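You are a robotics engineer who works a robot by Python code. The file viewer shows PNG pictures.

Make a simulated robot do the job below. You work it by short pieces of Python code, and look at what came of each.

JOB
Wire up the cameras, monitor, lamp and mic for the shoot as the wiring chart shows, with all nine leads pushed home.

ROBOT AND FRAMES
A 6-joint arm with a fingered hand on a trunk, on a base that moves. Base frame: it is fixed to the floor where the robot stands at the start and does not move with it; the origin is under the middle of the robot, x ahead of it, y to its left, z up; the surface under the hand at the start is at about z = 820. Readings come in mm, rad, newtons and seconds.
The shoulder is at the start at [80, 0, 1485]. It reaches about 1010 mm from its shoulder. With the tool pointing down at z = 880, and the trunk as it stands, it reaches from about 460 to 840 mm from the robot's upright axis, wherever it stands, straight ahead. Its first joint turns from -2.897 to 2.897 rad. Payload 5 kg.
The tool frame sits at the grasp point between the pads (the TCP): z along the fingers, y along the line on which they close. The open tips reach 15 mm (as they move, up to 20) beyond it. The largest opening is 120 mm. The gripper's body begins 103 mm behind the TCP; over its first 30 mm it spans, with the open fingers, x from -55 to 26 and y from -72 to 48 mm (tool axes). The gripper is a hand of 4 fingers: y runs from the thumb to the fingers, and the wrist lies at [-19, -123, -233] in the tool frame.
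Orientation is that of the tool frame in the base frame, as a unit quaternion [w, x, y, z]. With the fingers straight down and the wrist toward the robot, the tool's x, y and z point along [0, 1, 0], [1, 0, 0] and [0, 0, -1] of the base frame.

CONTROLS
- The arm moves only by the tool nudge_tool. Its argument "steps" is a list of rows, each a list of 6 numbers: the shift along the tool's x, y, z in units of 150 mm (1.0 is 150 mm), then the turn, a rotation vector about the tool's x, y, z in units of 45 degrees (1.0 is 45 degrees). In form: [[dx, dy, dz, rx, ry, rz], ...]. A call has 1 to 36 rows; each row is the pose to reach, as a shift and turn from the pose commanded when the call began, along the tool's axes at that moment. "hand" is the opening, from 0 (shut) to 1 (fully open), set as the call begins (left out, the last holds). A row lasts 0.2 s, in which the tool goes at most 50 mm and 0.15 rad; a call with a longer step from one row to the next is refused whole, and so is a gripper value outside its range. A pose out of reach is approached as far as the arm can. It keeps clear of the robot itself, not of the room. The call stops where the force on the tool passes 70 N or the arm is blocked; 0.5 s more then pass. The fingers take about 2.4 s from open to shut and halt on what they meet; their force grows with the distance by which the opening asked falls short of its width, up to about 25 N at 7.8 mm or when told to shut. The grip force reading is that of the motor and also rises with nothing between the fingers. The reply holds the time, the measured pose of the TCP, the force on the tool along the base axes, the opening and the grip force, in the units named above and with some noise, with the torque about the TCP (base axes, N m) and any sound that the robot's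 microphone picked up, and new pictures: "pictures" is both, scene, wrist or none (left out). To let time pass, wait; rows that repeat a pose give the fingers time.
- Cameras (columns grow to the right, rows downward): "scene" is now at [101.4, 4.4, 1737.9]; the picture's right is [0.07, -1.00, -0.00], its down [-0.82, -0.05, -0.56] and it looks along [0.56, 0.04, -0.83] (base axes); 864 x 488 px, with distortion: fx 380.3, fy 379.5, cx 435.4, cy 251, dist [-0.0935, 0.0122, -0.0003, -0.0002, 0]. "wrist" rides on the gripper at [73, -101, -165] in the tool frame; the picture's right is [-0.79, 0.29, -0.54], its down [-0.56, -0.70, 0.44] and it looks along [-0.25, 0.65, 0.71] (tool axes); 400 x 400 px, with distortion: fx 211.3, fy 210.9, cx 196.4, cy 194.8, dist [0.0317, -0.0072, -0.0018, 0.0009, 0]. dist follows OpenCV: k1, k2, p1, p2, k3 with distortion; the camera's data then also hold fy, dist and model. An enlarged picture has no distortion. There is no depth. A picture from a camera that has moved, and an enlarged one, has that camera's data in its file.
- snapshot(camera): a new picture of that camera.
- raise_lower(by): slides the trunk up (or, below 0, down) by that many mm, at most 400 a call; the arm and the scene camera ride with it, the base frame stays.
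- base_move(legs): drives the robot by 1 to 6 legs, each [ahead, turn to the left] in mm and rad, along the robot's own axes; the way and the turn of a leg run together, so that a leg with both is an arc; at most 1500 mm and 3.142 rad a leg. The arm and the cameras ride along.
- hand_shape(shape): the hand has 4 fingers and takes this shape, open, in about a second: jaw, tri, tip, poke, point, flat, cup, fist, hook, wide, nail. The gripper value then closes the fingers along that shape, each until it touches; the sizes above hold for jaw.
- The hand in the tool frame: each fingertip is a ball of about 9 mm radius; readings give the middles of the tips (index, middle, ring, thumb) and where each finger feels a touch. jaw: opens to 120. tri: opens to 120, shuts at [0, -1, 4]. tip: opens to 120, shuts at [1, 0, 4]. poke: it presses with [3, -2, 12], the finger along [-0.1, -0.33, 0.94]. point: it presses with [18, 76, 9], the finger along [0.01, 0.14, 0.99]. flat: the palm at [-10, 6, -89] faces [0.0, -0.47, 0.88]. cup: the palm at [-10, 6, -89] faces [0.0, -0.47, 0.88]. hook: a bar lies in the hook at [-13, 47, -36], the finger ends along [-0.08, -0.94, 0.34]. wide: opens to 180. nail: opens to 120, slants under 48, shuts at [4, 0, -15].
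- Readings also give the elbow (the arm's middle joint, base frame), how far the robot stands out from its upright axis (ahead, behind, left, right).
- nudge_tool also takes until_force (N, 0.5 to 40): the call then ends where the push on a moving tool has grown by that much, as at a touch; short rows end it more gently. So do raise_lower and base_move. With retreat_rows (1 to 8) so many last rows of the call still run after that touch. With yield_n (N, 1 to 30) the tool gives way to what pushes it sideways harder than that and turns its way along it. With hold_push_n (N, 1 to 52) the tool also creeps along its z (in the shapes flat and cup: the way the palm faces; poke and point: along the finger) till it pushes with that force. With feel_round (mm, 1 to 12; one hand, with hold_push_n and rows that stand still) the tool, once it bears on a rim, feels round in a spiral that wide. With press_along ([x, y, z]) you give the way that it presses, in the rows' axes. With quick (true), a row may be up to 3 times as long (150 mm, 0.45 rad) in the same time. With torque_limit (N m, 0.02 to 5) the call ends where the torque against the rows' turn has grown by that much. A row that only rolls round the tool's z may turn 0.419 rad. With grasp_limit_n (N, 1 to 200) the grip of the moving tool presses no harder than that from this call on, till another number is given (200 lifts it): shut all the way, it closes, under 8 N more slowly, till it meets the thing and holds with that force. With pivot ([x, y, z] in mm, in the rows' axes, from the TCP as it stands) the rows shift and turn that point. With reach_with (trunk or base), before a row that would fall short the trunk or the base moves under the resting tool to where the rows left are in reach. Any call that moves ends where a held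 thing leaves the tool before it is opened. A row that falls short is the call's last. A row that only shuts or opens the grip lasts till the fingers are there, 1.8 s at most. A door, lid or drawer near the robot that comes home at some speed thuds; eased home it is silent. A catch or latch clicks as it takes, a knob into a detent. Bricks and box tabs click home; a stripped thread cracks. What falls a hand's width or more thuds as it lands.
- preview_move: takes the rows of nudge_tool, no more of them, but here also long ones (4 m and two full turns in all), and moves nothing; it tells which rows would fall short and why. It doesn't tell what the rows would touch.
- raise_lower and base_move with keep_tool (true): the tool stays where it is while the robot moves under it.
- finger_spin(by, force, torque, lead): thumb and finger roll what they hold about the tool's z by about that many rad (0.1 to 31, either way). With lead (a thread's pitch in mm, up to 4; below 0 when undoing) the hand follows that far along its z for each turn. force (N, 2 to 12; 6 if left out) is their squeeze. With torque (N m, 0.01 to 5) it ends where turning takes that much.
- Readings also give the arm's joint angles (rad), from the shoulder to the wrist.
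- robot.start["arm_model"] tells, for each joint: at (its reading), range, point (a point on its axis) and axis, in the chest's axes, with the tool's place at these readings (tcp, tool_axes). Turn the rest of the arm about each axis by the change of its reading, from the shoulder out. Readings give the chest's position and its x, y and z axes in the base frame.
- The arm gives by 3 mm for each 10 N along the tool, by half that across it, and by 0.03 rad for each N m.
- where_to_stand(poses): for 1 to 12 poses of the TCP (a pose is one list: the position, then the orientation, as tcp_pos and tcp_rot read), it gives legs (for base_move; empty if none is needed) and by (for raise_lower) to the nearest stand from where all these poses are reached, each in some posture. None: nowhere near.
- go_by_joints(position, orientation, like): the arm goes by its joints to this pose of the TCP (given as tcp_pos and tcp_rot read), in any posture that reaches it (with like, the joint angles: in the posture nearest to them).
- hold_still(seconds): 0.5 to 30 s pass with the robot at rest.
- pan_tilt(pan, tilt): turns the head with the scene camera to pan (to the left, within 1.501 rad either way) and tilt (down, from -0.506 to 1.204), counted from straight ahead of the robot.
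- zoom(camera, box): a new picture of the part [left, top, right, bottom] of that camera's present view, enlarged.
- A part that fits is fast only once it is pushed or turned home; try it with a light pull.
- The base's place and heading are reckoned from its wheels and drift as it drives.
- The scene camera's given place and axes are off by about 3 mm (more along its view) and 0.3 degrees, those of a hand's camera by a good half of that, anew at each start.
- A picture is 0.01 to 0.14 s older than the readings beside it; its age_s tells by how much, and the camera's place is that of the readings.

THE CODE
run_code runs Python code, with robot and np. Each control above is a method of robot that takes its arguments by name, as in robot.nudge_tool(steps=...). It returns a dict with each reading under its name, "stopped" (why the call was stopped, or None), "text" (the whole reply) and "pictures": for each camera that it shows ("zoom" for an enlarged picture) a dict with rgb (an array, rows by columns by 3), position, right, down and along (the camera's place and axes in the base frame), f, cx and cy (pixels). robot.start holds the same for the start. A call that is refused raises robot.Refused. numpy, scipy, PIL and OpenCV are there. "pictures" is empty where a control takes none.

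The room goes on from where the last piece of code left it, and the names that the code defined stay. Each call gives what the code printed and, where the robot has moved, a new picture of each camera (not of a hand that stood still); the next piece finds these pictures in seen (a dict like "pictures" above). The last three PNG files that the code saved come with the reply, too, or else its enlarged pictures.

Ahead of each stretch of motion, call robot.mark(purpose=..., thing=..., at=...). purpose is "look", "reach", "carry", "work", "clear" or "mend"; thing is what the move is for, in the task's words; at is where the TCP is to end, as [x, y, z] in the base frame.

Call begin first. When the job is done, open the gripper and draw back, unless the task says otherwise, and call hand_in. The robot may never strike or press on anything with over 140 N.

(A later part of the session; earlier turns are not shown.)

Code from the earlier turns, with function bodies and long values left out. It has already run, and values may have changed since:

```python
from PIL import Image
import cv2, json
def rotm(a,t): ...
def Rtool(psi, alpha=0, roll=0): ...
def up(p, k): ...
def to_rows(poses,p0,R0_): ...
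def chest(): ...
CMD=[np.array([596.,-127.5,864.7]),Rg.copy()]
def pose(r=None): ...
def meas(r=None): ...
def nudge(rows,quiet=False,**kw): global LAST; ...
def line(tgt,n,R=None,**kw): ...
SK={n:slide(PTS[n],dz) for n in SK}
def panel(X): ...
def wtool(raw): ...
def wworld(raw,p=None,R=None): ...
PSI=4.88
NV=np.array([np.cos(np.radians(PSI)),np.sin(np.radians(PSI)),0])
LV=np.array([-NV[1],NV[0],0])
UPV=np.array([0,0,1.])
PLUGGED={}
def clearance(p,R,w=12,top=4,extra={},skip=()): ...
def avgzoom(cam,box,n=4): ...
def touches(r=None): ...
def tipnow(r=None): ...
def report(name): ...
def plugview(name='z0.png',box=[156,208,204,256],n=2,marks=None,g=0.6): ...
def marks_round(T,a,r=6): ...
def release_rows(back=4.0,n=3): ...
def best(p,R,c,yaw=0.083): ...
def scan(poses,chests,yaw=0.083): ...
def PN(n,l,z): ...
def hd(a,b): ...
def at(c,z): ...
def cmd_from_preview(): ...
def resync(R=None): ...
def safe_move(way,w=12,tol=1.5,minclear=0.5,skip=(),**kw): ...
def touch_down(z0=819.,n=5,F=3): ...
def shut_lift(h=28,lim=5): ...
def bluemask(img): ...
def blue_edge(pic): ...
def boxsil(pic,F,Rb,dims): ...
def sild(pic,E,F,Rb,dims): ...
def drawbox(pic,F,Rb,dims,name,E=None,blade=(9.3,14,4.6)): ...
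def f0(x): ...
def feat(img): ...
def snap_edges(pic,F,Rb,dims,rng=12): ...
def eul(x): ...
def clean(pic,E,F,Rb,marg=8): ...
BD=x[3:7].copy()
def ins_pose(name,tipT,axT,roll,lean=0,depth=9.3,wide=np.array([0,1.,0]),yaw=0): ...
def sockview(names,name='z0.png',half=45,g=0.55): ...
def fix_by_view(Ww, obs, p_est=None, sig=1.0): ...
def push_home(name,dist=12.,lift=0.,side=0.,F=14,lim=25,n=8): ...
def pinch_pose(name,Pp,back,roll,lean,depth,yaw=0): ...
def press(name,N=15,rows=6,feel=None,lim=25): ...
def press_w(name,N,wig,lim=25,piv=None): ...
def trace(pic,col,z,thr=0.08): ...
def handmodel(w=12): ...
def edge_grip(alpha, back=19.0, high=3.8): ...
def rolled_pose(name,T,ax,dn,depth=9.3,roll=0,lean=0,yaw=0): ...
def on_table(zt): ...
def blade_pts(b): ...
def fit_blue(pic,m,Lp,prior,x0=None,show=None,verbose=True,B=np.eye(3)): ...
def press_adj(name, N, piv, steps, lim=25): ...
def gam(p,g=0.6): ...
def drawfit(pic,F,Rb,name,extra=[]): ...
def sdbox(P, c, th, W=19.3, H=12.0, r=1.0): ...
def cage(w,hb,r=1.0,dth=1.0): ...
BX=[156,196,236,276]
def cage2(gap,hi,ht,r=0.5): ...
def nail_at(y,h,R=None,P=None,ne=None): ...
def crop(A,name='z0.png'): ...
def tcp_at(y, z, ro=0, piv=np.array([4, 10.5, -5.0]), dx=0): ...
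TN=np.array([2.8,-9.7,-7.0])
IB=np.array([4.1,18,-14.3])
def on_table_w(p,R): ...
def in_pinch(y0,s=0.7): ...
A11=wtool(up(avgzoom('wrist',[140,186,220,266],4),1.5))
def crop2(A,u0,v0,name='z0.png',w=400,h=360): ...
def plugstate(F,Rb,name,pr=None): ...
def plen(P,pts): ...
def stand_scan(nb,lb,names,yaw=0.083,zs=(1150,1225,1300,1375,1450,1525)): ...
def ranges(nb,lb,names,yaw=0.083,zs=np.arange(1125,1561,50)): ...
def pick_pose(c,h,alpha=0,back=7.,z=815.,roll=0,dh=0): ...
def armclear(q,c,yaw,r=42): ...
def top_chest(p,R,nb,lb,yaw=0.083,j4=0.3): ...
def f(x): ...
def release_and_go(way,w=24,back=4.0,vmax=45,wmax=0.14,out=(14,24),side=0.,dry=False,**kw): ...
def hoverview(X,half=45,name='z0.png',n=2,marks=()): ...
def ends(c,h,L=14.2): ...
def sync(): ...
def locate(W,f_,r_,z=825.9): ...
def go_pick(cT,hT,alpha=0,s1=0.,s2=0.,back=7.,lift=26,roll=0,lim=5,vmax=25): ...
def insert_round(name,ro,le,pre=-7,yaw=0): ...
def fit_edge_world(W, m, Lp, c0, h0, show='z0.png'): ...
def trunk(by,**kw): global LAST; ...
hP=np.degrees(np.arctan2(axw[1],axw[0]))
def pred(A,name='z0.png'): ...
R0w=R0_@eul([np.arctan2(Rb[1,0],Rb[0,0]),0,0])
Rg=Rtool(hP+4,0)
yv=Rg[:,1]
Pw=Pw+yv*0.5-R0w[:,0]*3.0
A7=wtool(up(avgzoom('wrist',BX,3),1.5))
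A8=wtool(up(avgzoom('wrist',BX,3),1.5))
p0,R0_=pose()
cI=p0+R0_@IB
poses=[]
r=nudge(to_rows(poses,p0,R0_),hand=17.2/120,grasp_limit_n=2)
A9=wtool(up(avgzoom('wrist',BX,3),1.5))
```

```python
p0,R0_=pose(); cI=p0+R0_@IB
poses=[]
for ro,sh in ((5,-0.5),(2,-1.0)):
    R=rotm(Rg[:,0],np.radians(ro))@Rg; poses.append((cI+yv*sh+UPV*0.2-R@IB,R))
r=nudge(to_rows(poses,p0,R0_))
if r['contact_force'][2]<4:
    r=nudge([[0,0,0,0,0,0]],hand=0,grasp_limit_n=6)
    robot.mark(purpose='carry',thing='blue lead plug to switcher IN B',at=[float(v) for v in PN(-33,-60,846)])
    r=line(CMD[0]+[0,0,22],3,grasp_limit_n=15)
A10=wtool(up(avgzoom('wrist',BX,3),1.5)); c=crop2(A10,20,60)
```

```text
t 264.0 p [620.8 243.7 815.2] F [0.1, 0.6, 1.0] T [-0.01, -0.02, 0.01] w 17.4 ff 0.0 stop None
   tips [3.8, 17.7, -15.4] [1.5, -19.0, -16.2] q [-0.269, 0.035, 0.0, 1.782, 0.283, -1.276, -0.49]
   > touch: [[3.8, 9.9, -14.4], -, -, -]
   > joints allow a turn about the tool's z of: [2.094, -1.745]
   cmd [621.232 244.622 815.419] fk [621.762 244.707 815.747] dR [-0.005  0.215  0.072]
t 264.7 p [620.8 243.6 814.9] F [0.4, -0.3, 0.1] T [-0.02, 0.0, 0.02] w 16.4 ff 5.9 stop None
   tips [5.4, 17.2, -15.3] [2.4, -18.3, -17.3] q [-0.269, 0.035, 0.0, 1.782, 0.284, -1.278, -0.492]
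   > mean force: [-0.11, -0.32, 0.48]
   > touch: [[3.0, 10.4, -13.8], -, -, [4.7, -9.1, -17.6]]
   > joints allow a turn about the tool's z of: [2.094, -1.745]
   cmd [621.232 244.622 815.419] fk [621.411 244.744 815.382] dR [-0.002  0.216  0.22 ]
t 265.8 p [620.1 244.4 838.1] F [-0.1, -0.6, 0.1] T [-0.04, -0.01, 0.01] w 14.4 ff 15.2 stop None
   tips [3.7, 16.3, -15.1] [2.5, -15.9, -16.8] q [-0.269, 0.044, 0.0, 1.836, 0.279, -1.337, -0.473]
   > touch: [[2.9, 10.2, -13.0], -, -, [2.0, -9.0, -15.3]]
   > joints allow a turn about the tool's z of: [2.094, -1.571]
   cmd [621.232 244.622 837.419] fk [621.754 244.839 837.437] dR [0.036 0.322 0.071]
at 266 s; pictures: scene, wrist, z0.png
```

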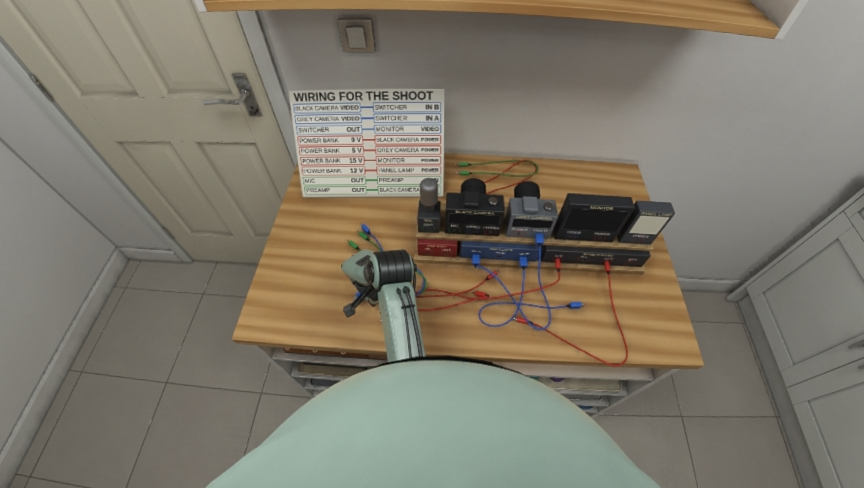

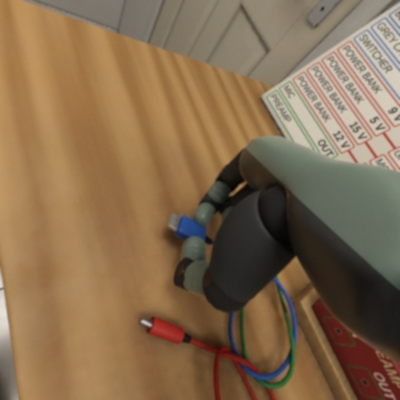

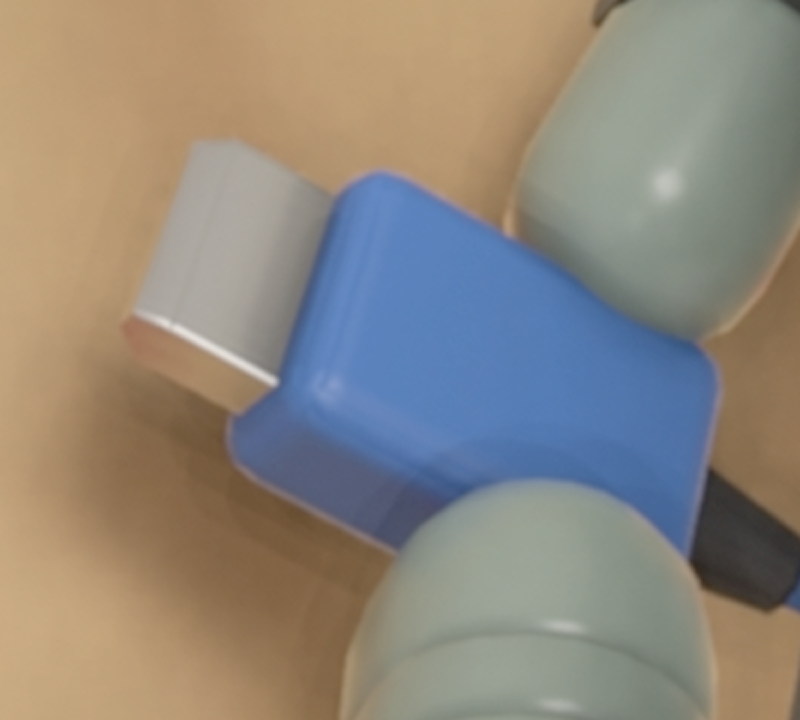

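```python
m={'fr':c(337,198),'fc':c(238,140),'nc':c(172,328),'nr':c(278,385),'nbr':c(240,415),'nbc':c(137,361),'nt':c(135,313)}
Lp=[c(*x) for x in [(378,170),(440,196),(510,238),(715,365),(718,410),(705,490),(693,550),(392,550),(330,518),(270,487),(238,467),(226,435)]]
F,Rb=fit_blue(A10,m,Lp,in_pinch(0.2),[23,0,-10,0,0,0]); drawfit(A10,F,Rb,'z0.png')
tipT=F+Rb[:,0]*9.0; axT=Rb[:,0]; wideT=Rb[:,1]; Pp=F-axT*(F[0]-3.5)/axT[0]; print(tipT,Pp)
ch=chest()[0]
for lean in (4,6,8,10,12,16):
    for depth in (0,3,12):
        p,R=ins_pose('SWB',tipT,axT,0,lean,depth=depth,wide=wideT); q,e=best(p,R,ch)
        print(lean,depth,clearance(p,R,14,3),q[5].round(2),round(e,1))
```

```text
F [ 23.4  -1.7 -11.5] ypr [-4.3  0.4  3.8] rms 0.77 sd [0.5 0.8 1.2]
[ 32.408  -2.372 -11.452] [  3.5    -0.187 -11.651]
4 0 [(-3.7, 'thumb', 'plug SWA'), (-2.6, 'cam', 'BChump'), (-0.6, 'cam', 'BC')] -1.71 0.0
4 3 [(-3.7, 'thumb', 'plug SWA'), (-2.6, 'cam', 'BChump'), (-0.6, 'cam', 'BC')] -1.71 0.0
4 12 [(-3.7, 'thumb', 'plug SWA'), (-2.6, 'cam', 'BChump'), (-0.6, 'cam', 'BC')] -1.7 0.0
6 0 [(-3.8, 'thumb', 'plug SWA'), (-2.5, 'cam', 'BChump'), (0.6, 'cam', 'BC')] -1.69 0.0
6 3 [(-3.8, 'thumb', 'plug SWA'), (-2.5, 'cam', 'BChump'), (0.6, 'cam', 'BC')] -1.68 0.0
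6 12 [(-3.8, 'thumb', 'plug SWA'), (-2.5, 'cam', 'BChump'), (0.6, 'cam', 'BC')] -1.68 0.0
8 0 [(-3.8, 'thumb', 'plug SWA'), (-1.3, 'cam', 'BChump'), (1.7, 'cam', 'BC')] -1.66 0.0
8 3 [(-3.8, 'thumb', 'plug SWA'), (-2.2, 'cam', 'BChump'), (1.7, 'cam', 'BC')] -1.66 0.0
8 12 [(-3.8, 'thumb', 'plug SWA'), (-2.5, 'cam', 'BChump'), (1.7, 'cam', 'BC')] -1.65 0.0
10 0 [(-3.8, 'thumb', 'plug SWA'), (1.9, 'cam', 'BChump'), (2.9, 'cam', 'BC')] -1.64 0.0
10 3 [(-3.8, 'thumb', 'plug SWA'), (0.1, 'cam', 'BChump'), (2.5, 'cam', 'BC')] -1.63 0.0
10 12 [(-3.8, 'thumb', 'plug SWA'), (-2.3, 'cam', 'BChump'), (2.5, 'cam', 'BC')] -1.63 0.0
12 0 [(-3.8, 'thumb', 'plug SWA'), (5.5, 'cam', 'BC'), (6.0, 'cam', 'BChump')] -1.61 0.0
12 3 [(-3.8, 'thumb', 'plug SWA'), (3.8, 'cam', 'BChump'), (4.3, 'cam', 'BC')] -1.61 0.0
12 12 [(-3.8, 'thumb', 'plug SWA'), (-1.3, 'cam', 'BChump'), (3.2, 'cam', 'BC')] -1.6 0.0
16 0 [(-4.0, 'thumb', 'plug SWA'), (6.5, 'index', 'plug SWOUT'), (12.7, 'thumb', 'base')] -1.55 0.0
16 3 [(-4.0, 'thumb', 'plug SWA'), (6.5, 'index', 'plug SWOUT'), (10.1, 'thumb', 'base')] -1.55 0.0
16 12 [(-4.0, 'thumb', 'plug SWA'), (3.7, 'thumb', 'base'), (5.2, 'index', 'base')] -1.54 0.0
at 266 s; pictures: z0.png
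```

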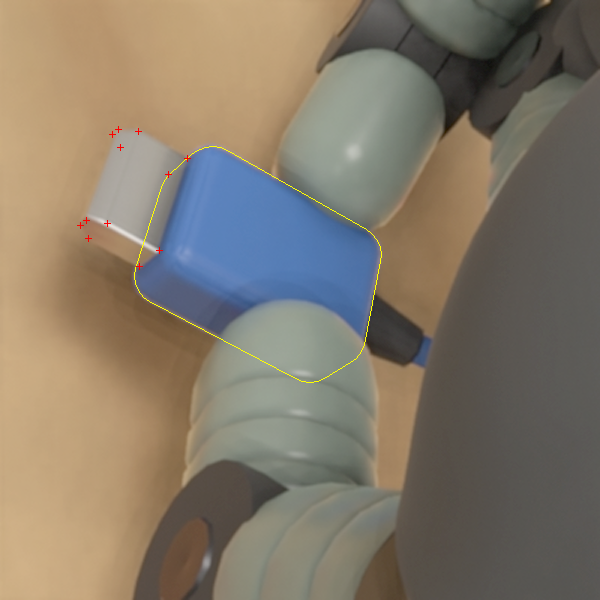

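```python
p1,R1=ins_pose('SWB',tipT,axT,2.5,11.5,depth=-10,wide=wideT)
p0,R0_=pose()
way=[(p0+UPV*35-LV*20,Rtool(125,0)),(PN(-125,110,895),Rtool(60,5)),(p1-NV*40+UPV*40+LV*15,R1),(p1-NV*8+UPV*12,R1),(p1,R1)]
r=safe_move(way,w=14,vmax=40,wmax=0.14,blend=15,minclear=-2.5)
sync(); report('SWB')
A11=wtool(up(avgzoom('wrist',[140,186,220,266],2),1.5)); drawfit(A11,F,Rb,'z0.png');
```

```text
ik err 0.0 q end [-0.    0.23  1.56 -0.67 -1.62  1.62] clear (-3.0, 'thumb', 'plug SWA')
Traceback (most recent call last):
  File "code173", line 4, in <module>
    r=safe_move(way,w=14,vmax=40,wmax=0.14,blend=15,minclear=-2.5)
  File "code55", line 18, in safe_move
    assert emax<tol and min(cl)[0]>minclear
           ^^^^^^^^^^^^^^^^^^^^^^^^^^^^^^^^
AssertionError
at 266 s; pictures: none, as the robot has not moved
```

```python
def plugboxes():
    B={}
    for n,kind in PLUGGED.items():
        c_=panel(SK[n]); w=9.7 if kind=='blue' else 5.5
        B['plug '+n]=([c_[0]-28.5,c_[1]-w,c_[2]-5.5],[c_[0],c_[1]+w,c_[2]+5.5]); B['relief '+n]=([c_[0]-38,c_[1]-3,c_[2]-3],[c_[0]-28,c_[1]+3,c_[2]+3])
    return B
r=safe_move(way,w=14,vmax=40,wmax=0.14,blend=15,minclear=0)
sync(); report('SWB')
A11=wtool(up(avgzoom('wrist',[140,186,220,266],2),1.5)); drawfit(A11,F,Rb,'z0.png');
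```

```text
ik err 0.0 q end [-0.    0.23  1.56 -0.67 -1.62  1.62] clear (3.3, 'thumb', 'plug SWA')
t 270.4 p [729.9 -73.3 839.1] F [1.1, 1.0, 0.1] T [-0.01, 0.0, 0.01] w 13.7 ff 15.2 stop None
   tips [4.8, 16.1, -14.7] [2.2, -16.1, -16.6] q [0.0, 0.234, 0.0, 1.557, -0.665, -1.627, 1.614]
   > touch: [[3.6, 9.6, -13.7], -, -, [2.1, -8.7, -14.9]]
   > joints allow a turn about the tool's z of: [0.873, -4.014]
   cmd [728.971 -73.057 838.723] fk [729.825 -72.751 839.008] dR [-0.057  0.25   0.252]
sync preview [728.8 -72.9 838.8] meas [729.9 -73.  839.1] dR [-0.08 -0.13 -0.02]
   tip rel socket: meas [-9.   0.1  0.2] cmd [-9.6  0.2  0. ] F panel [1.2 0.9 0.1]
at 270 s; pictures: scene, wrist, z0.png
```

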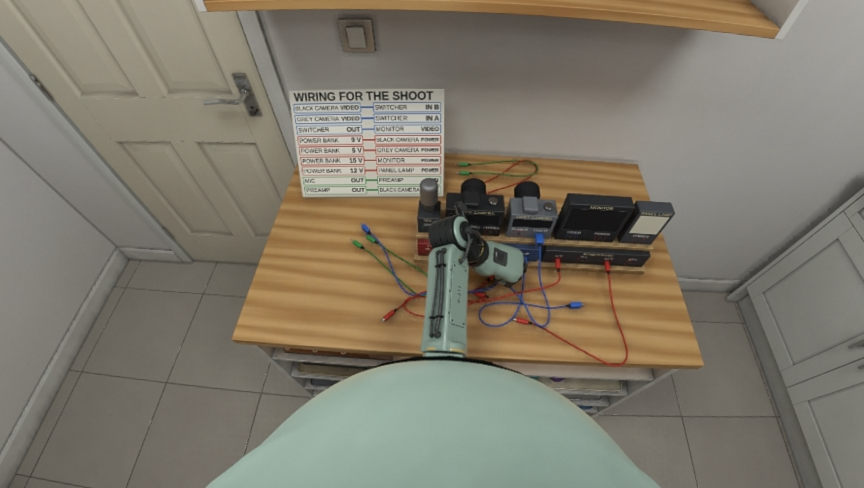

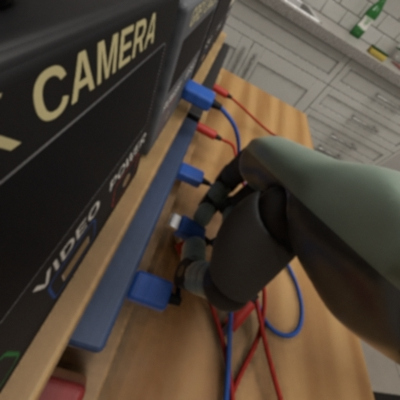

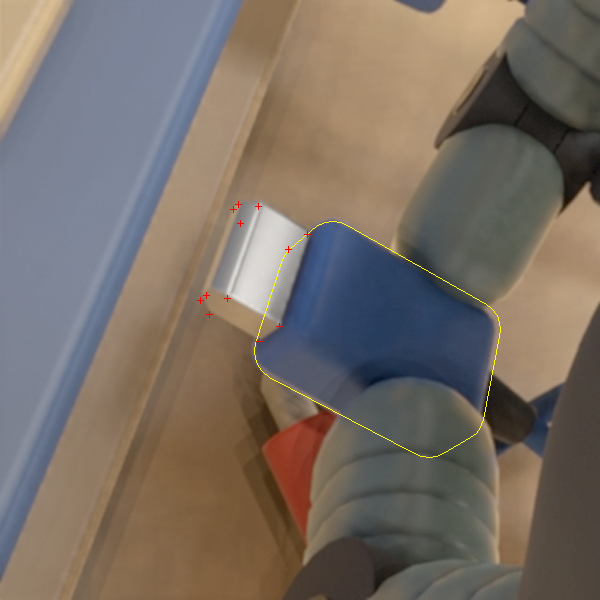

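```python
A11=wtool(up(avgzoom('wrist',[140,186,220,266],4),1.5)); c=crop2(A11,150,150)
Ww=wworld(up(avgzoom('wrist',[95,155,245,305],2),2)); img=gam(Ww,0.7).copy()
for n_ in ('SWA','SWOUT'):
    P_,H=boxsil(Ww,SK[n_],Rtool(PSI,0),BD); cv2.polylines(img,[P_[H.vertices].round().astype(np.int32)],True,(255,255,0),1)
Image.fromarray(img).save('z1.png')
```

```text
at 271 s; pictures: z0.png, z1.png
```

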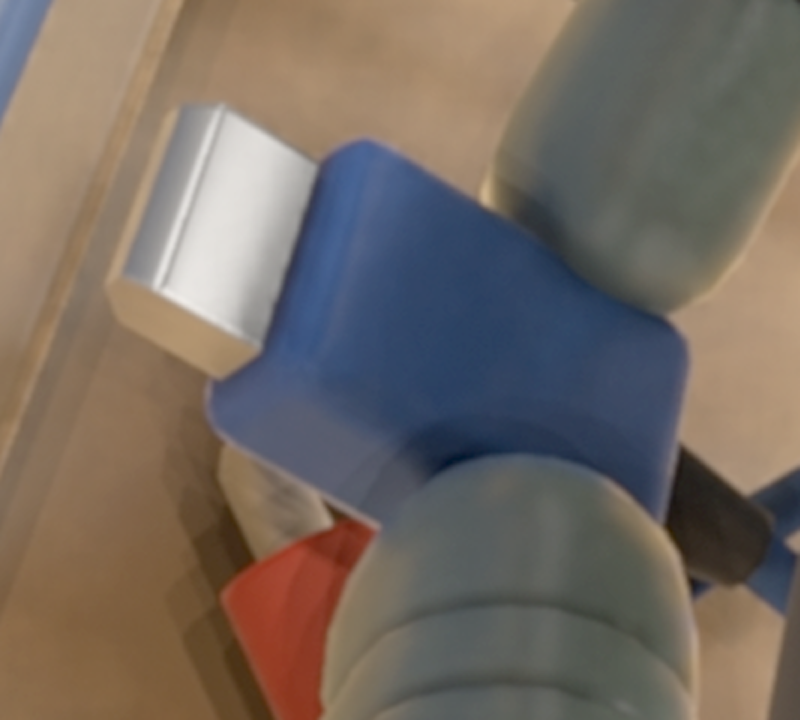

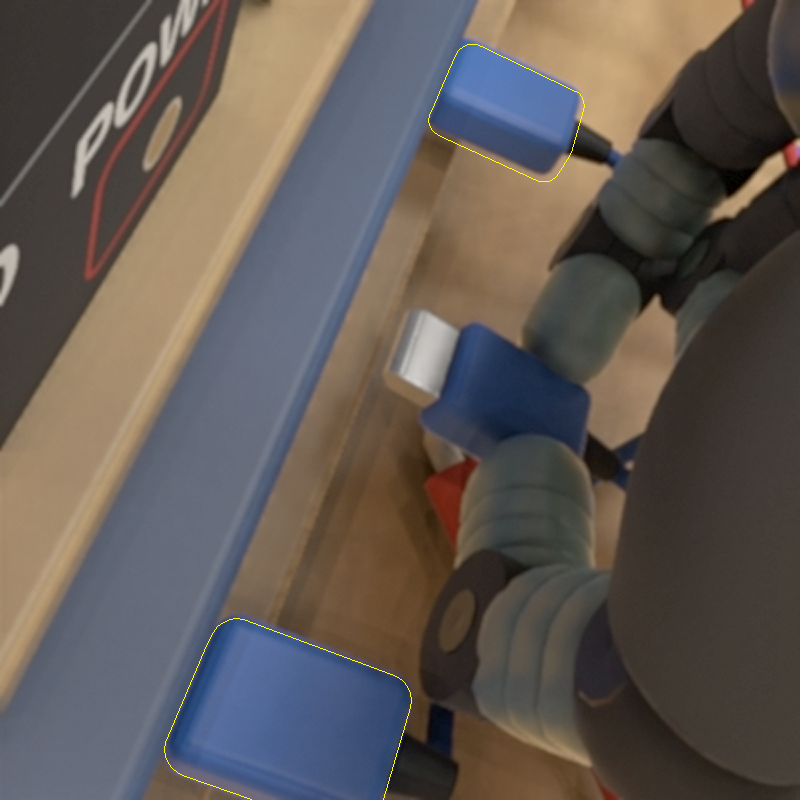

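```python
m={'fr':c(320,166),'fc':c(224,105),'nc':c(161,292),'nr':c(262,348),'nbr':c(219,379),'nbc':c(115,317),'nt':c(123,275),'ft':c(181,107)}
Lp=[c(*x) for x in [(362,139),(420,168),(485,206),(680,335),(690,370),(678,440),(665,515),(375,525),(310,487),(250,453),(215,428),(205,395)]]
F,Rb=fit_blue(A11,m,Lp,in_pinch(0.2),[23,0,-10,0,0,0])
tipT=F+Rb[:,0]*9.0; axT=Rb[:,0]; wideT=Rb[:,1]; Pp=F-axT*(F[0]-3.5)/axT[0]; print(tipT,Pp)
p1,R1=ins_pose('SWB',tipT,axT,2.0,11.5,depth=-5,wide=wideT); print(clearance(p1+NV*9,R1,14,3))
robot.mark(purpose='work',thing='blue lead plug into switcher IN B',at=[float(v) for v in p1+NV*14+UPV*6])
p0,R0_=pose()
r=nudge(to_rows([(p1+NV*d,R1) for d in (0,2.5,4.5,6.5,8.5)],p0,R0_),until_force=4); CMD[1]=R1; report('SWB')
A11=wtool(up(avgzoom('wrist',[140,186,220,266],2),1.5)); drawfit(A11,F,Rb,'z0.png');
```

```text
F [ 23.4  -1.1 -11.1] ypr [-3.7 -2.2  5. ] rms 0.76 sd [0.5 0.7 1. ]
[ 32.327  -1.679 -11.439] [  3.5     0.163 -10.343]
[(-2.8, 'thumb', 'plug SWA'), (-1.9, 'cam', 'BChump'), (3.4, 'cam', 'BC')]
t 272.5 p [738.2 -72.8 840.6] F [0.0, -1.8, -0.6] T [0.07, -0.01, 0.05] w 13.7 ff 15.0 stop stopped in row 5: the force on the tool changed by as much as was asked; the commanded pose now lies on the row's line, as far along as the tool got
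   tips [4.8, 16.1, -14.7] [2.2, -16.1, -16.6] q [-0.014, 0.278, 0.0, 1.492, -0.7, -1.642, 1.614]
   > touch: [[3.2, 10.4, -13.1], -, -, [2.3, -9.1, -14.9]]
   > joints allow a turn about the tool's z of: [0.873, -4.189]
   > stopped in row 5: the force on the tool changed by as much as was asked; the commanded pose now lies on the row's line, as far along as the tool got
   cmd [738.991 -72.748 840.646] fk [739.782 -72.697 840.693] dR [0. 0. 0.]
   tip rel socket: meas [ 0.6 -0.7  0.7] cmd [ 0.7 -0.6  0.6] F panel [-0.2 -1.8 -0.6]
at 272 s; pictures: scene, wrist, z0.png
```

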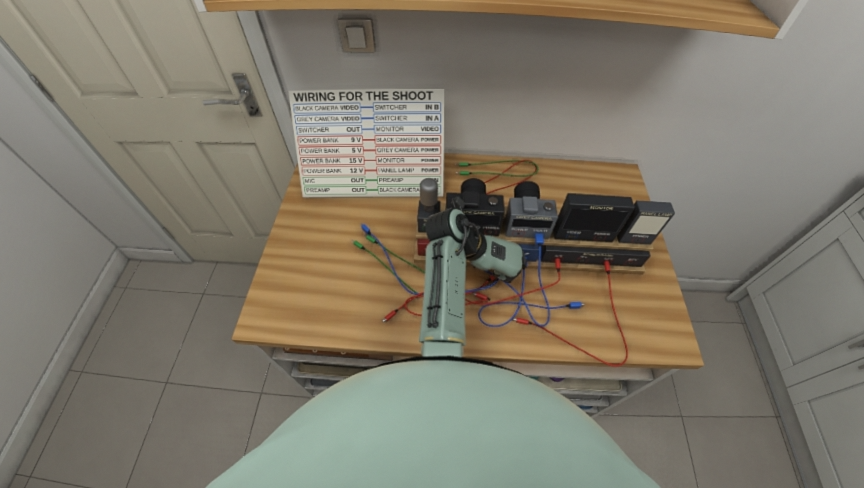

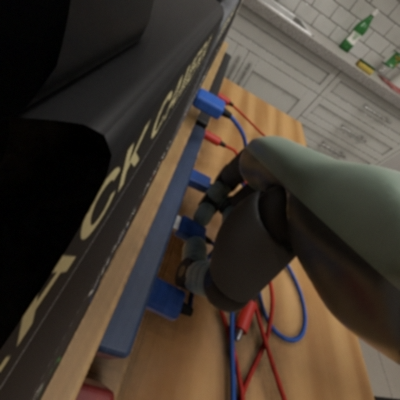

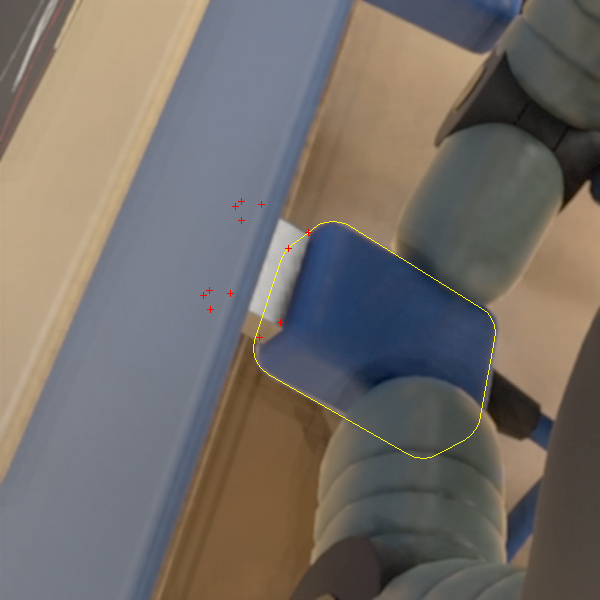

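```python
p2,R2=ins_pose('SWB',tipT,axT,4.0,12.5,depth=0.3,wide=wideT,yaw=4.5); print(clearance(p2,R2,14,3),clearance(p2+NV*3,R2,14,3))
p0,R0_=pose()
r=nudge(to_rows([(p2+NV*d,R2) for d in (0,1.5,3,4)],p0,R0_),until_force=4); CMD[1]=R2; report('SWB')
A11=wtool(up(avgzoom('wrist',[140,186,220,266],2),1.5)); drawfit(A11,F,Rb,'z0.png');
```

```text
[(0.8, 'thumb', 'plug SWA'), (6.0, 'index', 'plug SWOUT'), (7.0, 'thumb', 'relief SWA')] [(0.1, 'thumb', 'plug SWA'), (5.6, 'cam', 'BChump'), (5.7, 'index', 'plug SWOUT')]
t 274.1 p [740.1 -73.7 838.5] F [-0.4, 0.0, 1.3] T [-0.01, -0.01, -0.01] w 13.8 ff 15.3 stop stopped in row 4: the force on the tool changed by as much as was asked; the commanded pose now lies on the row's line, as far along as the tool got
   tips [4.8, 16.1, -14.7] [2.2, -16.1, -16.6] q [0.014, 0.246, 0.0, 1.543, -0.646, -1.58, 1.532]
   > touch: [[3.5, 10.1, -14.2], -, -, [2.2, -9.1, -14.6]]
   > joints allow a turn about the tool's z of: [1.047, -4.189]
   > stopped in row 4: the force on the tool changed by as much as was asked; the commanded pose now lies on the row's line, as far along as the tool got
   cmd [740.796 -73.518 838.805] fk [741.492 -73.335 839.111] dR [0. 0. 0.]
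   tip rel socket: meas [ 1.9  0.4 -0.6] cmd [ 2.   0.5 -0.8] F panel [-0.4  0.   1.3]
at 274 s; pictures: scene, wrist, z0.png
```

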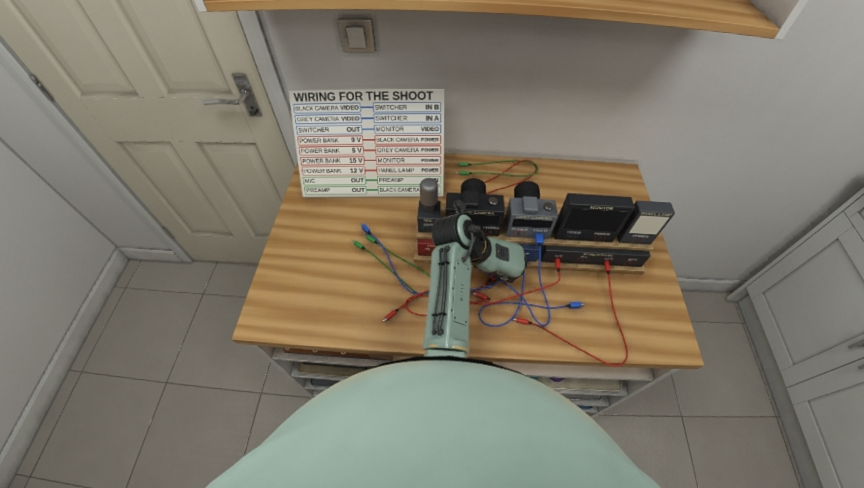

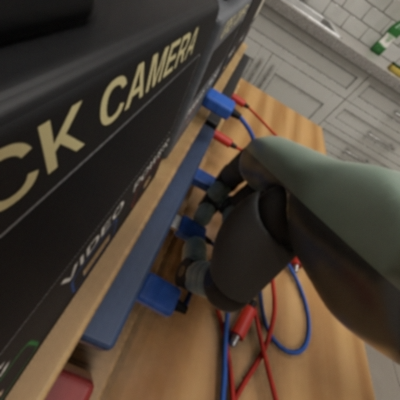

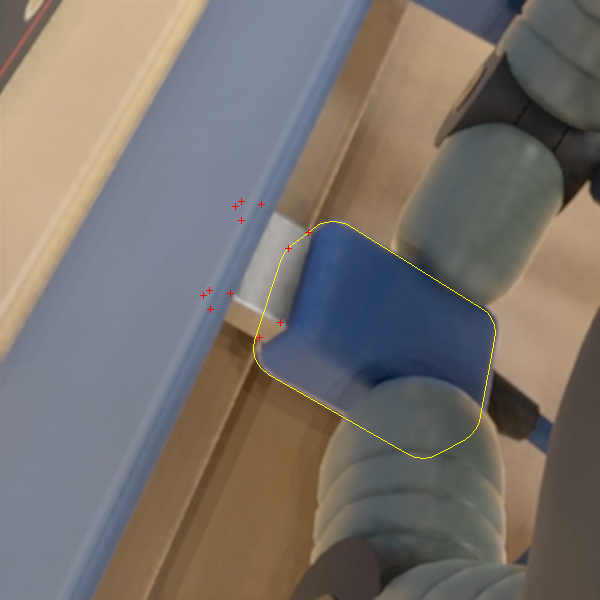

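```python
r=press_adj('SWB',6,Pp,[(0,1.5,1.2,0,0),(0.2,3.3,2.5,0,-0.5),(0.6,5,3.8,-0.5,-1.2),(1.0,6.6,5,-1,-2),(1.3,7.4,5.5,-1,-2.5)],lim=15)
print('pinch rel',(panel(meas()[0]+meas()[1]@Pp)-panel(SK['SWB'])).round(1),clearance(*meas(),14,3),clearance(meas()[0]+NV*9,meas()[1],14,3))
A12=wtool(up(avgzoom('wrist',[140,186,220,266],3),1.5)); c=crop2(A12,150,160)
```

```text
['touch: [[3.1, 9.8, -13.0], -, -, [0.5, -9.0, -14.1]]'] T [0.05, -0.01, -0.03] w 13.6 ff 15.2 [4.8, 16.1, -14.7] [1.3, -15.5, -17.1]
   tip rel socket: meas [ 2.7 -0.7  8.4] cmd [ 2.7 -0.6  8.4] F panel [-5.6 -0.9 -1.3]
pinch rel [-24.8  -1.8  -0.5] [(0.4, 'thumb', 'plug SWA'), (7.5, 'thumb', 'relief SWA'), (9.3, 'index', 'plug SWOUT')] [(0.4, 'thumb', 'plug SWA'), (6.9, 'index', 'low'), (8.9, 'thumb', 'low')]
at 276 s; pictures: scene, wrist, z0.png
```

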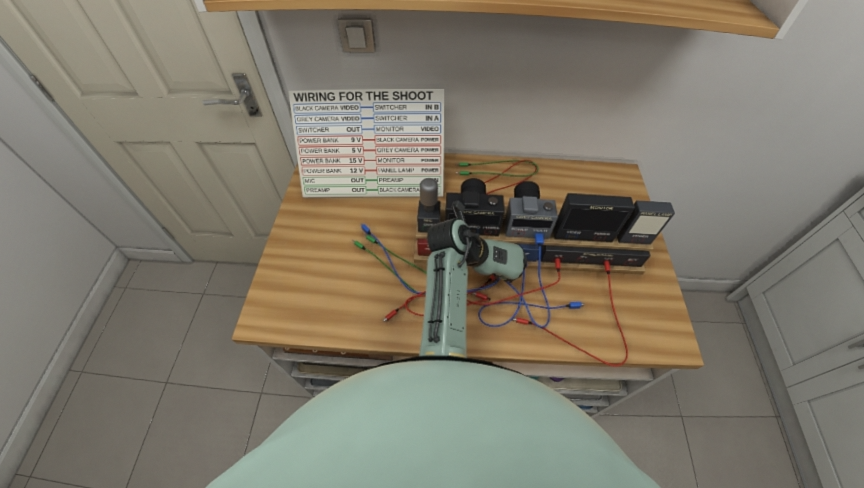

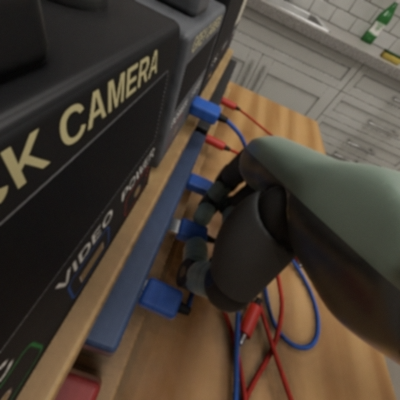

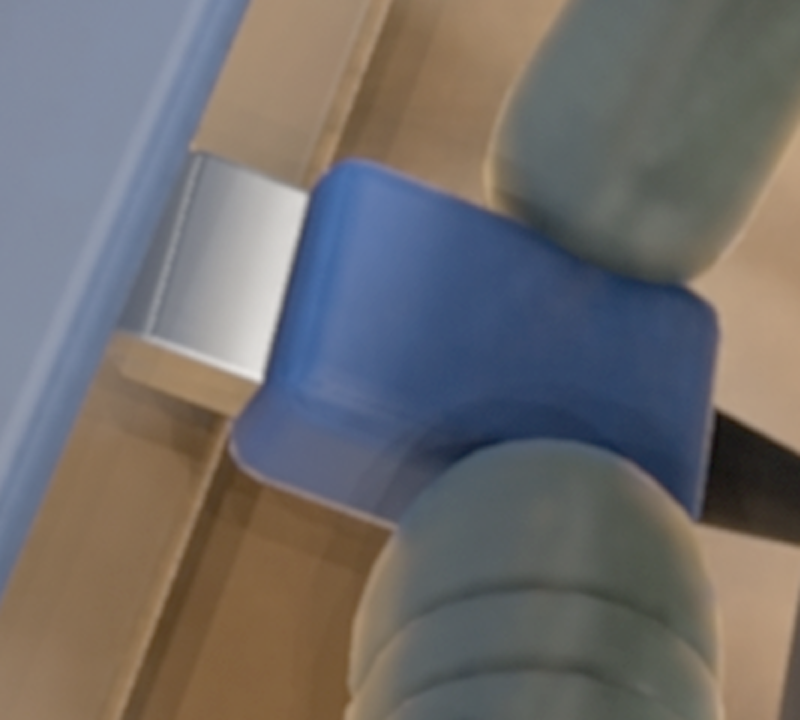

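```python
m={'fr':c(310,193),'fc':c(202,152),'nc':c(151,338),'nr':c(262,382),'nbr':c(236,417),'nbc':c(120,374)}
Lp=[c(*x) for x in [(355,159),(420,182),(490,210),(700,297),(720,335),(712,420),(700,505),(385,524),(320,500),(260,478),(230,445)]]
F2,Rb2=fit_blue(A12,m,Lp,in_pinch(0.3),[23,-3,-5,-0.1,np.radians(12),0.1]); drawfit(A12,F2,Rb2,'z0.png')
plugstate(F2,Rb2,'SWB'); print(F2-Rb2[:,0]*(F2[0]-3)/Rb2[0,0])
```

```text
F [20.9 -2.2 -8. ] ypr [-7.8  8.6  4.3] rms 0.52 sd [0.6 1.1 1.4]
tip rel socket [1.6 0.9 3. ] plug yaw(left) 5.9 nose up 6.9 roll 0.9
[  3.      0.258 -10.715]
at 276 s; pictures: z0.png
```

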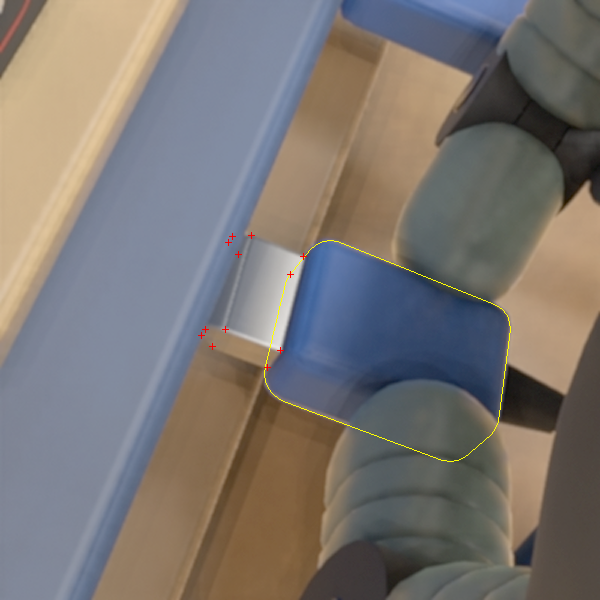

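```python
F,Rb=F2,Rb2; tipT=F+Rb[:,0]*9; Pp=np.array([3,0.3,-10.7])
p0,R0_=pose(); cP=p0+R0_@Pp; R=rotm(UPV,np.radians(-1.5))@rotm(-LV,np.radians(-1.5))@R0_
r=nudge(to_rows([(cP-NV*3.0-R@Pp,R),(cP-NV*3.2+LV*0.3+UPV*0.3-R@Pp,R)],p0,R0_)); sync()
A12=wtool(up(avgzoom('wrist',[140,186,220,266],4),1.5)); c=crop2(A12,150,160)
```

```text
t 276.1 p [740.1 -72.4 844.8] F [-0.9, 0.2, -1.7] T [-0.01, 0.05, -0.03] w 13.6 ff 14.8 stop None
   tips [4.8, 16.1, -14.7] [1.3, -15.5, -17.1] q [-0.009, 0.23, 0.0, 1.564, -0.688, -1.585, 1.642]
   > touch: [[3.0, 10.0, -13.7], -, -, [1.3, -9.6, -15.1]]
   > joints allow a turn about the tool's z of: [1.047, -4.014]
   cmd [739.691 -73.49  845.569] fk [740.765 -71.324 846.341] dR [ 0.058 -0.327 -0.368]
sync preview [740.7 -72.1 846.8] meas [740.4 -71.9 845.6] dR [ 0.09  0.02 -0.  ]
at 276 s; pictures: scene, wrist, z0.png
```

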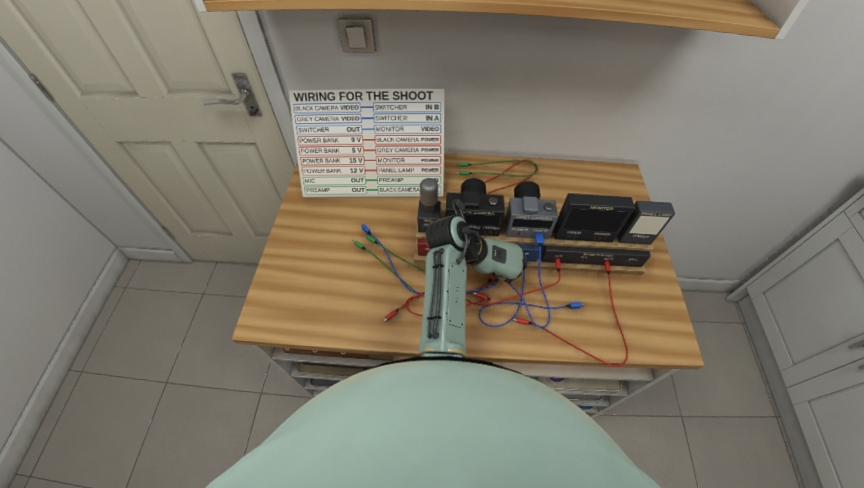

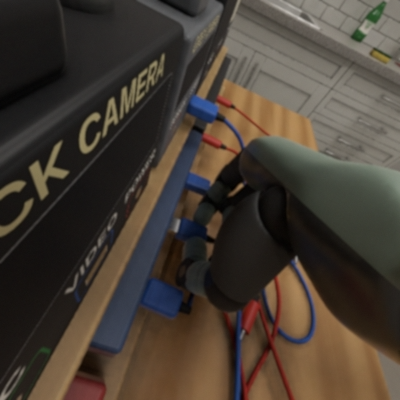

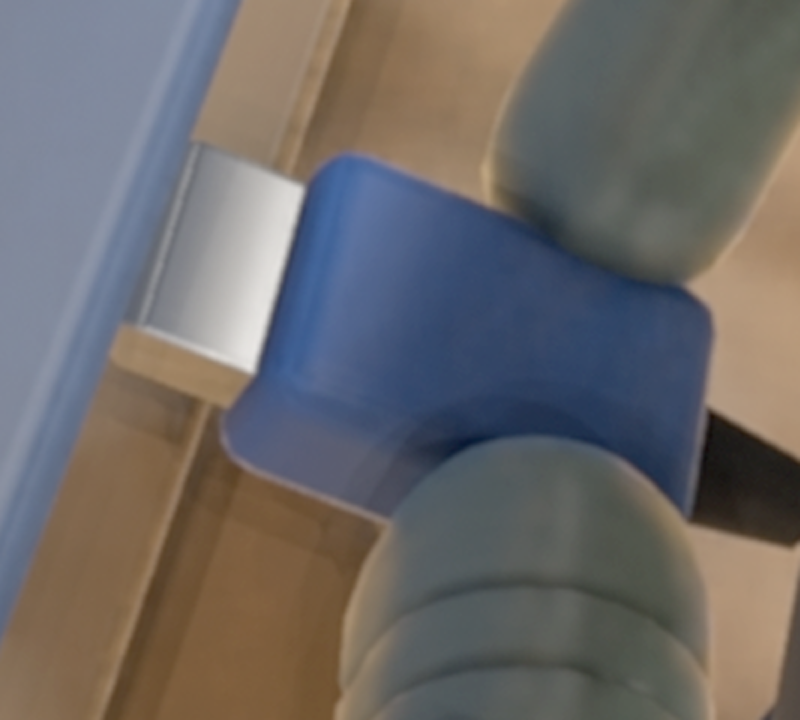

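```python
m={'fr':c(306,187),'fc':c(201,144),'nc':c(143,328),'nr':c(253,375),'nbr':c(227,409),'nbc':c(112,362)}
Lp=[c(*x) for x in [(350,153),(420,180),(490,210),(695,293),(714,335),(705,420),(692,505),(380,521),(315,497),(255,473),(221,435)]]
F2,Rb2=fit_blue(A12,m,Lp,in_pinch(0.3),[23,-3,-5,-0.1,np.radians(12),0.1])
plugstate(F2,Rb2,'SWB',pose()); print('pinch rel',(panel(CMD[0]+CMD[1]@Pp)-panel(SK['SWB'])).round(1))
Ww=wworld(up(avgzoom('wrist',[95,155,245,315],3),2)); img=gam(Ww,0.7).copy()
for n_ in ('SWA','SWOUT'):
    P_,H=boxsil(Ww,SK[n_],Rtool(PSI,0),BD); cv2.polylines(img,[P_[H.vertices].round().astype(np.int32)],True,(255,255,0),1)
P_,H=boxsil(Ww,SK['SWB']-NV*7,Rtool(PSI,0),BD); cv2.polylines(img,[P_[H.vertices].round().astype(np.int32)],True,(0,255,0),1)
Image.fromarray(img).save('z1.png')
```

```text
F [21.4 -2.  -7.9] ypr [-6.7  8.8  3.7] rms 0.57 sd [0.6 1.1 1.4]
tip rel socket [-0.   1.5  3.5] plug yaw(left) 3.0 nose up 5.6 roll 0.5
pinch rel [-27.6  -0.1   0.7]
at 276 s; pictures: z1.png
```

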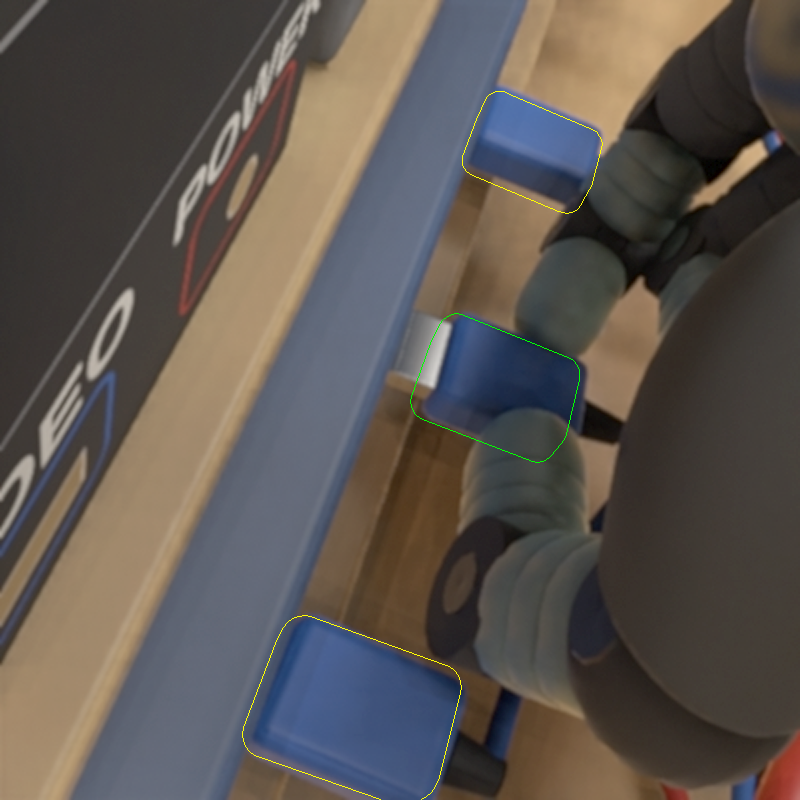

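```python
F,Rb=F2,Rb2; tipT=F+Rb[:,0]*9.0; axT=Rb[:,0]; wideT=Rb[:,1]
p2,R2=ins_pose('SWB',tipT,axT,1.5,4.5,depth=-1.5,wide=wideT,yaw=1.5); p2=p2-LV*0.4+UPV*0.3; print(clearance(p2,R2,14,3),clearance(p2+NV*5,R2,14,3))
p0,R0_=pose()
r=nudge(to_rows([(p0-NV*1.5,R0_),(p2-NV*0.5,R2)],p0,R0_),quiet=True); p0,R0_=pose()
r=nudge(to_rows([(p2+NV*d,R2) for d in (1,2.5,4,5.5,6.5)],p0,R0_),until_force=4.5); CMD[1]=R2; report('SWB')
def socketcheck(name,depth,box=[95,155,245,315],others=()):
    Ww=wworld(up(avgzoom('wrist',box,2),2),*meas()); img=gam(Ww,0.7).copy()
    for n_ in others:
        P_,H=boxsil(Ww,SK[n_],Rtool(PSI,0),BD); cv2.polylines(img,[P_[H.vertices].round().astype(np.int32)],True,(255,255,0),1)
    P_,H=boxsil(Ww,SK[name]-NV*(9-depth),Rtool(PSI,0),BD); cv2.polylines(img,[P_[H.vertices].round().astype(np.int32)],True,(0,255,0),1)
    Image.fromarray(img).save('z1.png')
socketcheck('SWB',2.5,others=('SWA','SWOUT'))
```

```text
[(-0.6, 'thumb', 'plug SWA'), (6.5, 'thumb', 'relief SWA'), (9.1, 'cam', 'BChump')] [(-0.7, 'thumb', 'plug SWA'), (5.2, 'cam', 'BChump'), (6.8, 'thumb', 'relief SWA')]
t 278.5 p [742.6 -73.3 843.6] F [-1.3, -1.1, -0.2] T [0.02, -0.03, -0.04] w 13.6 ff 14.6 stop stopped in row 5: the force on the tool changed by as much as was asked; the commanded pose now lies on the row's line, as far along as the tool got
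   tips [4.8, 16.1, -14.7] [0.0, -16.1, -17.2] q [-0.003, 0.257, 0.0, 1.527, -0.677, -1.607, 1.649]
   > touch: [[2.8, 9.4, -12.9], -, -, [0.1, -8.7, -14.3]]
   > joints allow a turn about the tool's z of: [1.047, -4.189]
   > stopped in row 5: the force on the tool changed by as much as was asked; the commanded pose now lies on the row's line, as far along as the tool got
   cmd [742.952 -73.888 843.643] fk [743.305 -74.475 843.685] dR [0. 0. 0.]
   tip rel socket: meas [ 2.5 -1.4  0.3] cmd [ 2.5 -1.6  0.4] F panel [-1.4 -1.  -0.2]
at 279 s; pictures: scene, wrist, z1.png
```

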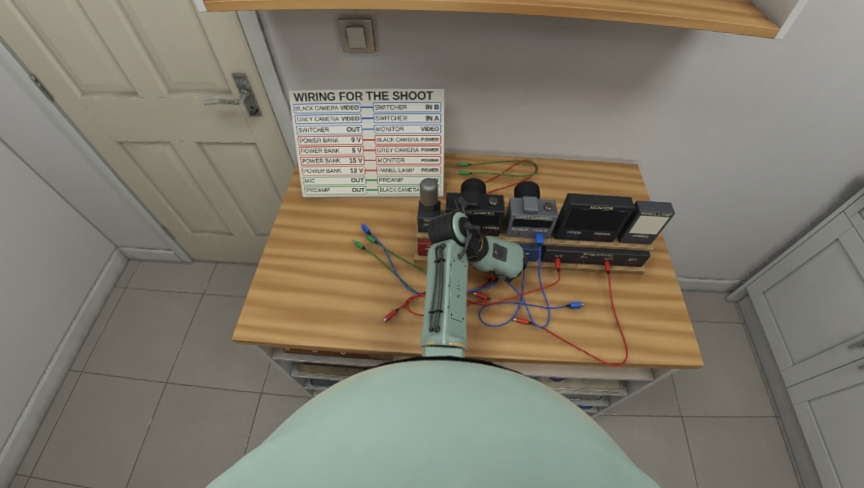

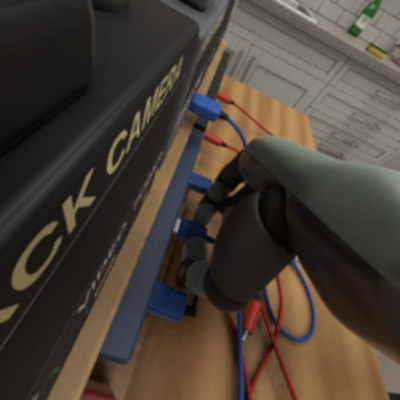

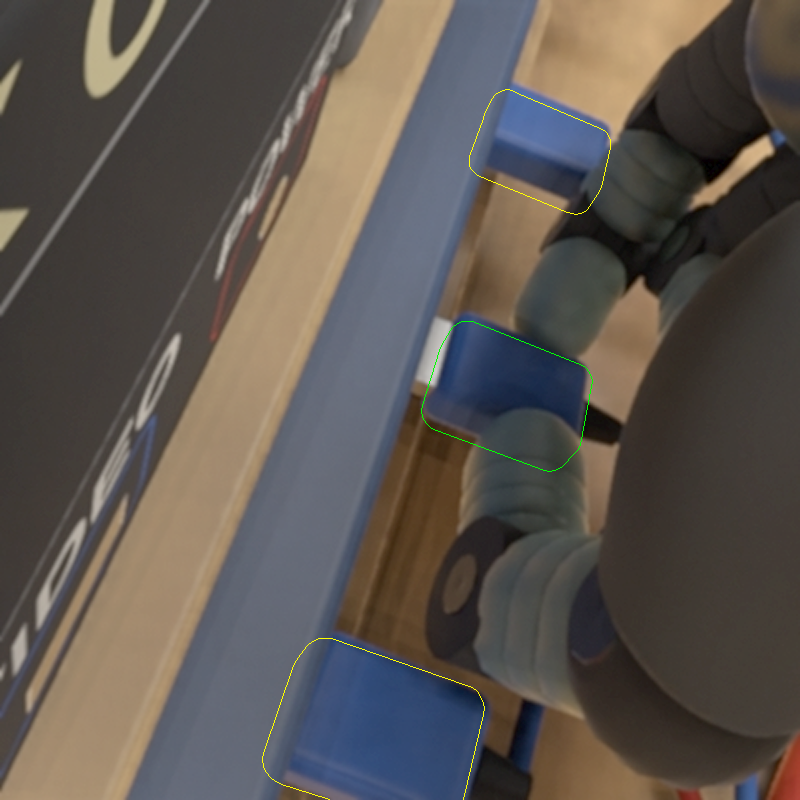

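```python
print('pinch rel',(panel(CMD[0]+CMD[1]@Pp)-panel(SK['SWB'])).round(1))
r=press_adj('SWB',21,Pp,[(0,0.3,0.5,0,0),(0.3,1.2,1.8,0,-0.5),(0.7,2.2,3.2,-0.5,-1),(1,3.0,4.2,-1,-1.5),(1,3.2,4.5,0,-1.5),(1,3.2,4.5,0,-1.5),(1,3.2,4.5,0,-1.5)],lim=25)
print('pinch rel',(panel(meas()[0]+meas()[1]@Pp)-panel(SK['SWB'])).round(1),clearance(*meas(),14,3))
socketcheck('SWB',9,others=('SWA','SWOUT'))
```

```text
pinch rel [-25.2  -2.4  -1.9]
['mean force: [-15.17, -3.94, -1.15]', 'touch: [[-0.5, 11.0, -8.5], -, -, [-4.3, -8.0, -11.9]]'] T [0.0, -0.16, 0.01] w 11.0 ff 25.3 [4.1, 17.2, -14.0] [-2.2, -14.6, -16.8]
   tip rel socket: meas [15.1 -1.3  6.1] cmd [15.2 -1.3  6. ] F panel [-10.   -2.    2.9]
pinch rel [-12.3  -1.4   1.6] [(1.3, 'thumb', 'plug SWA'), (2.0, 'thumb', 'low'), (3.9, 'index', 'low')]
at 281 s; pictures: scene, wrist, z1.png
```

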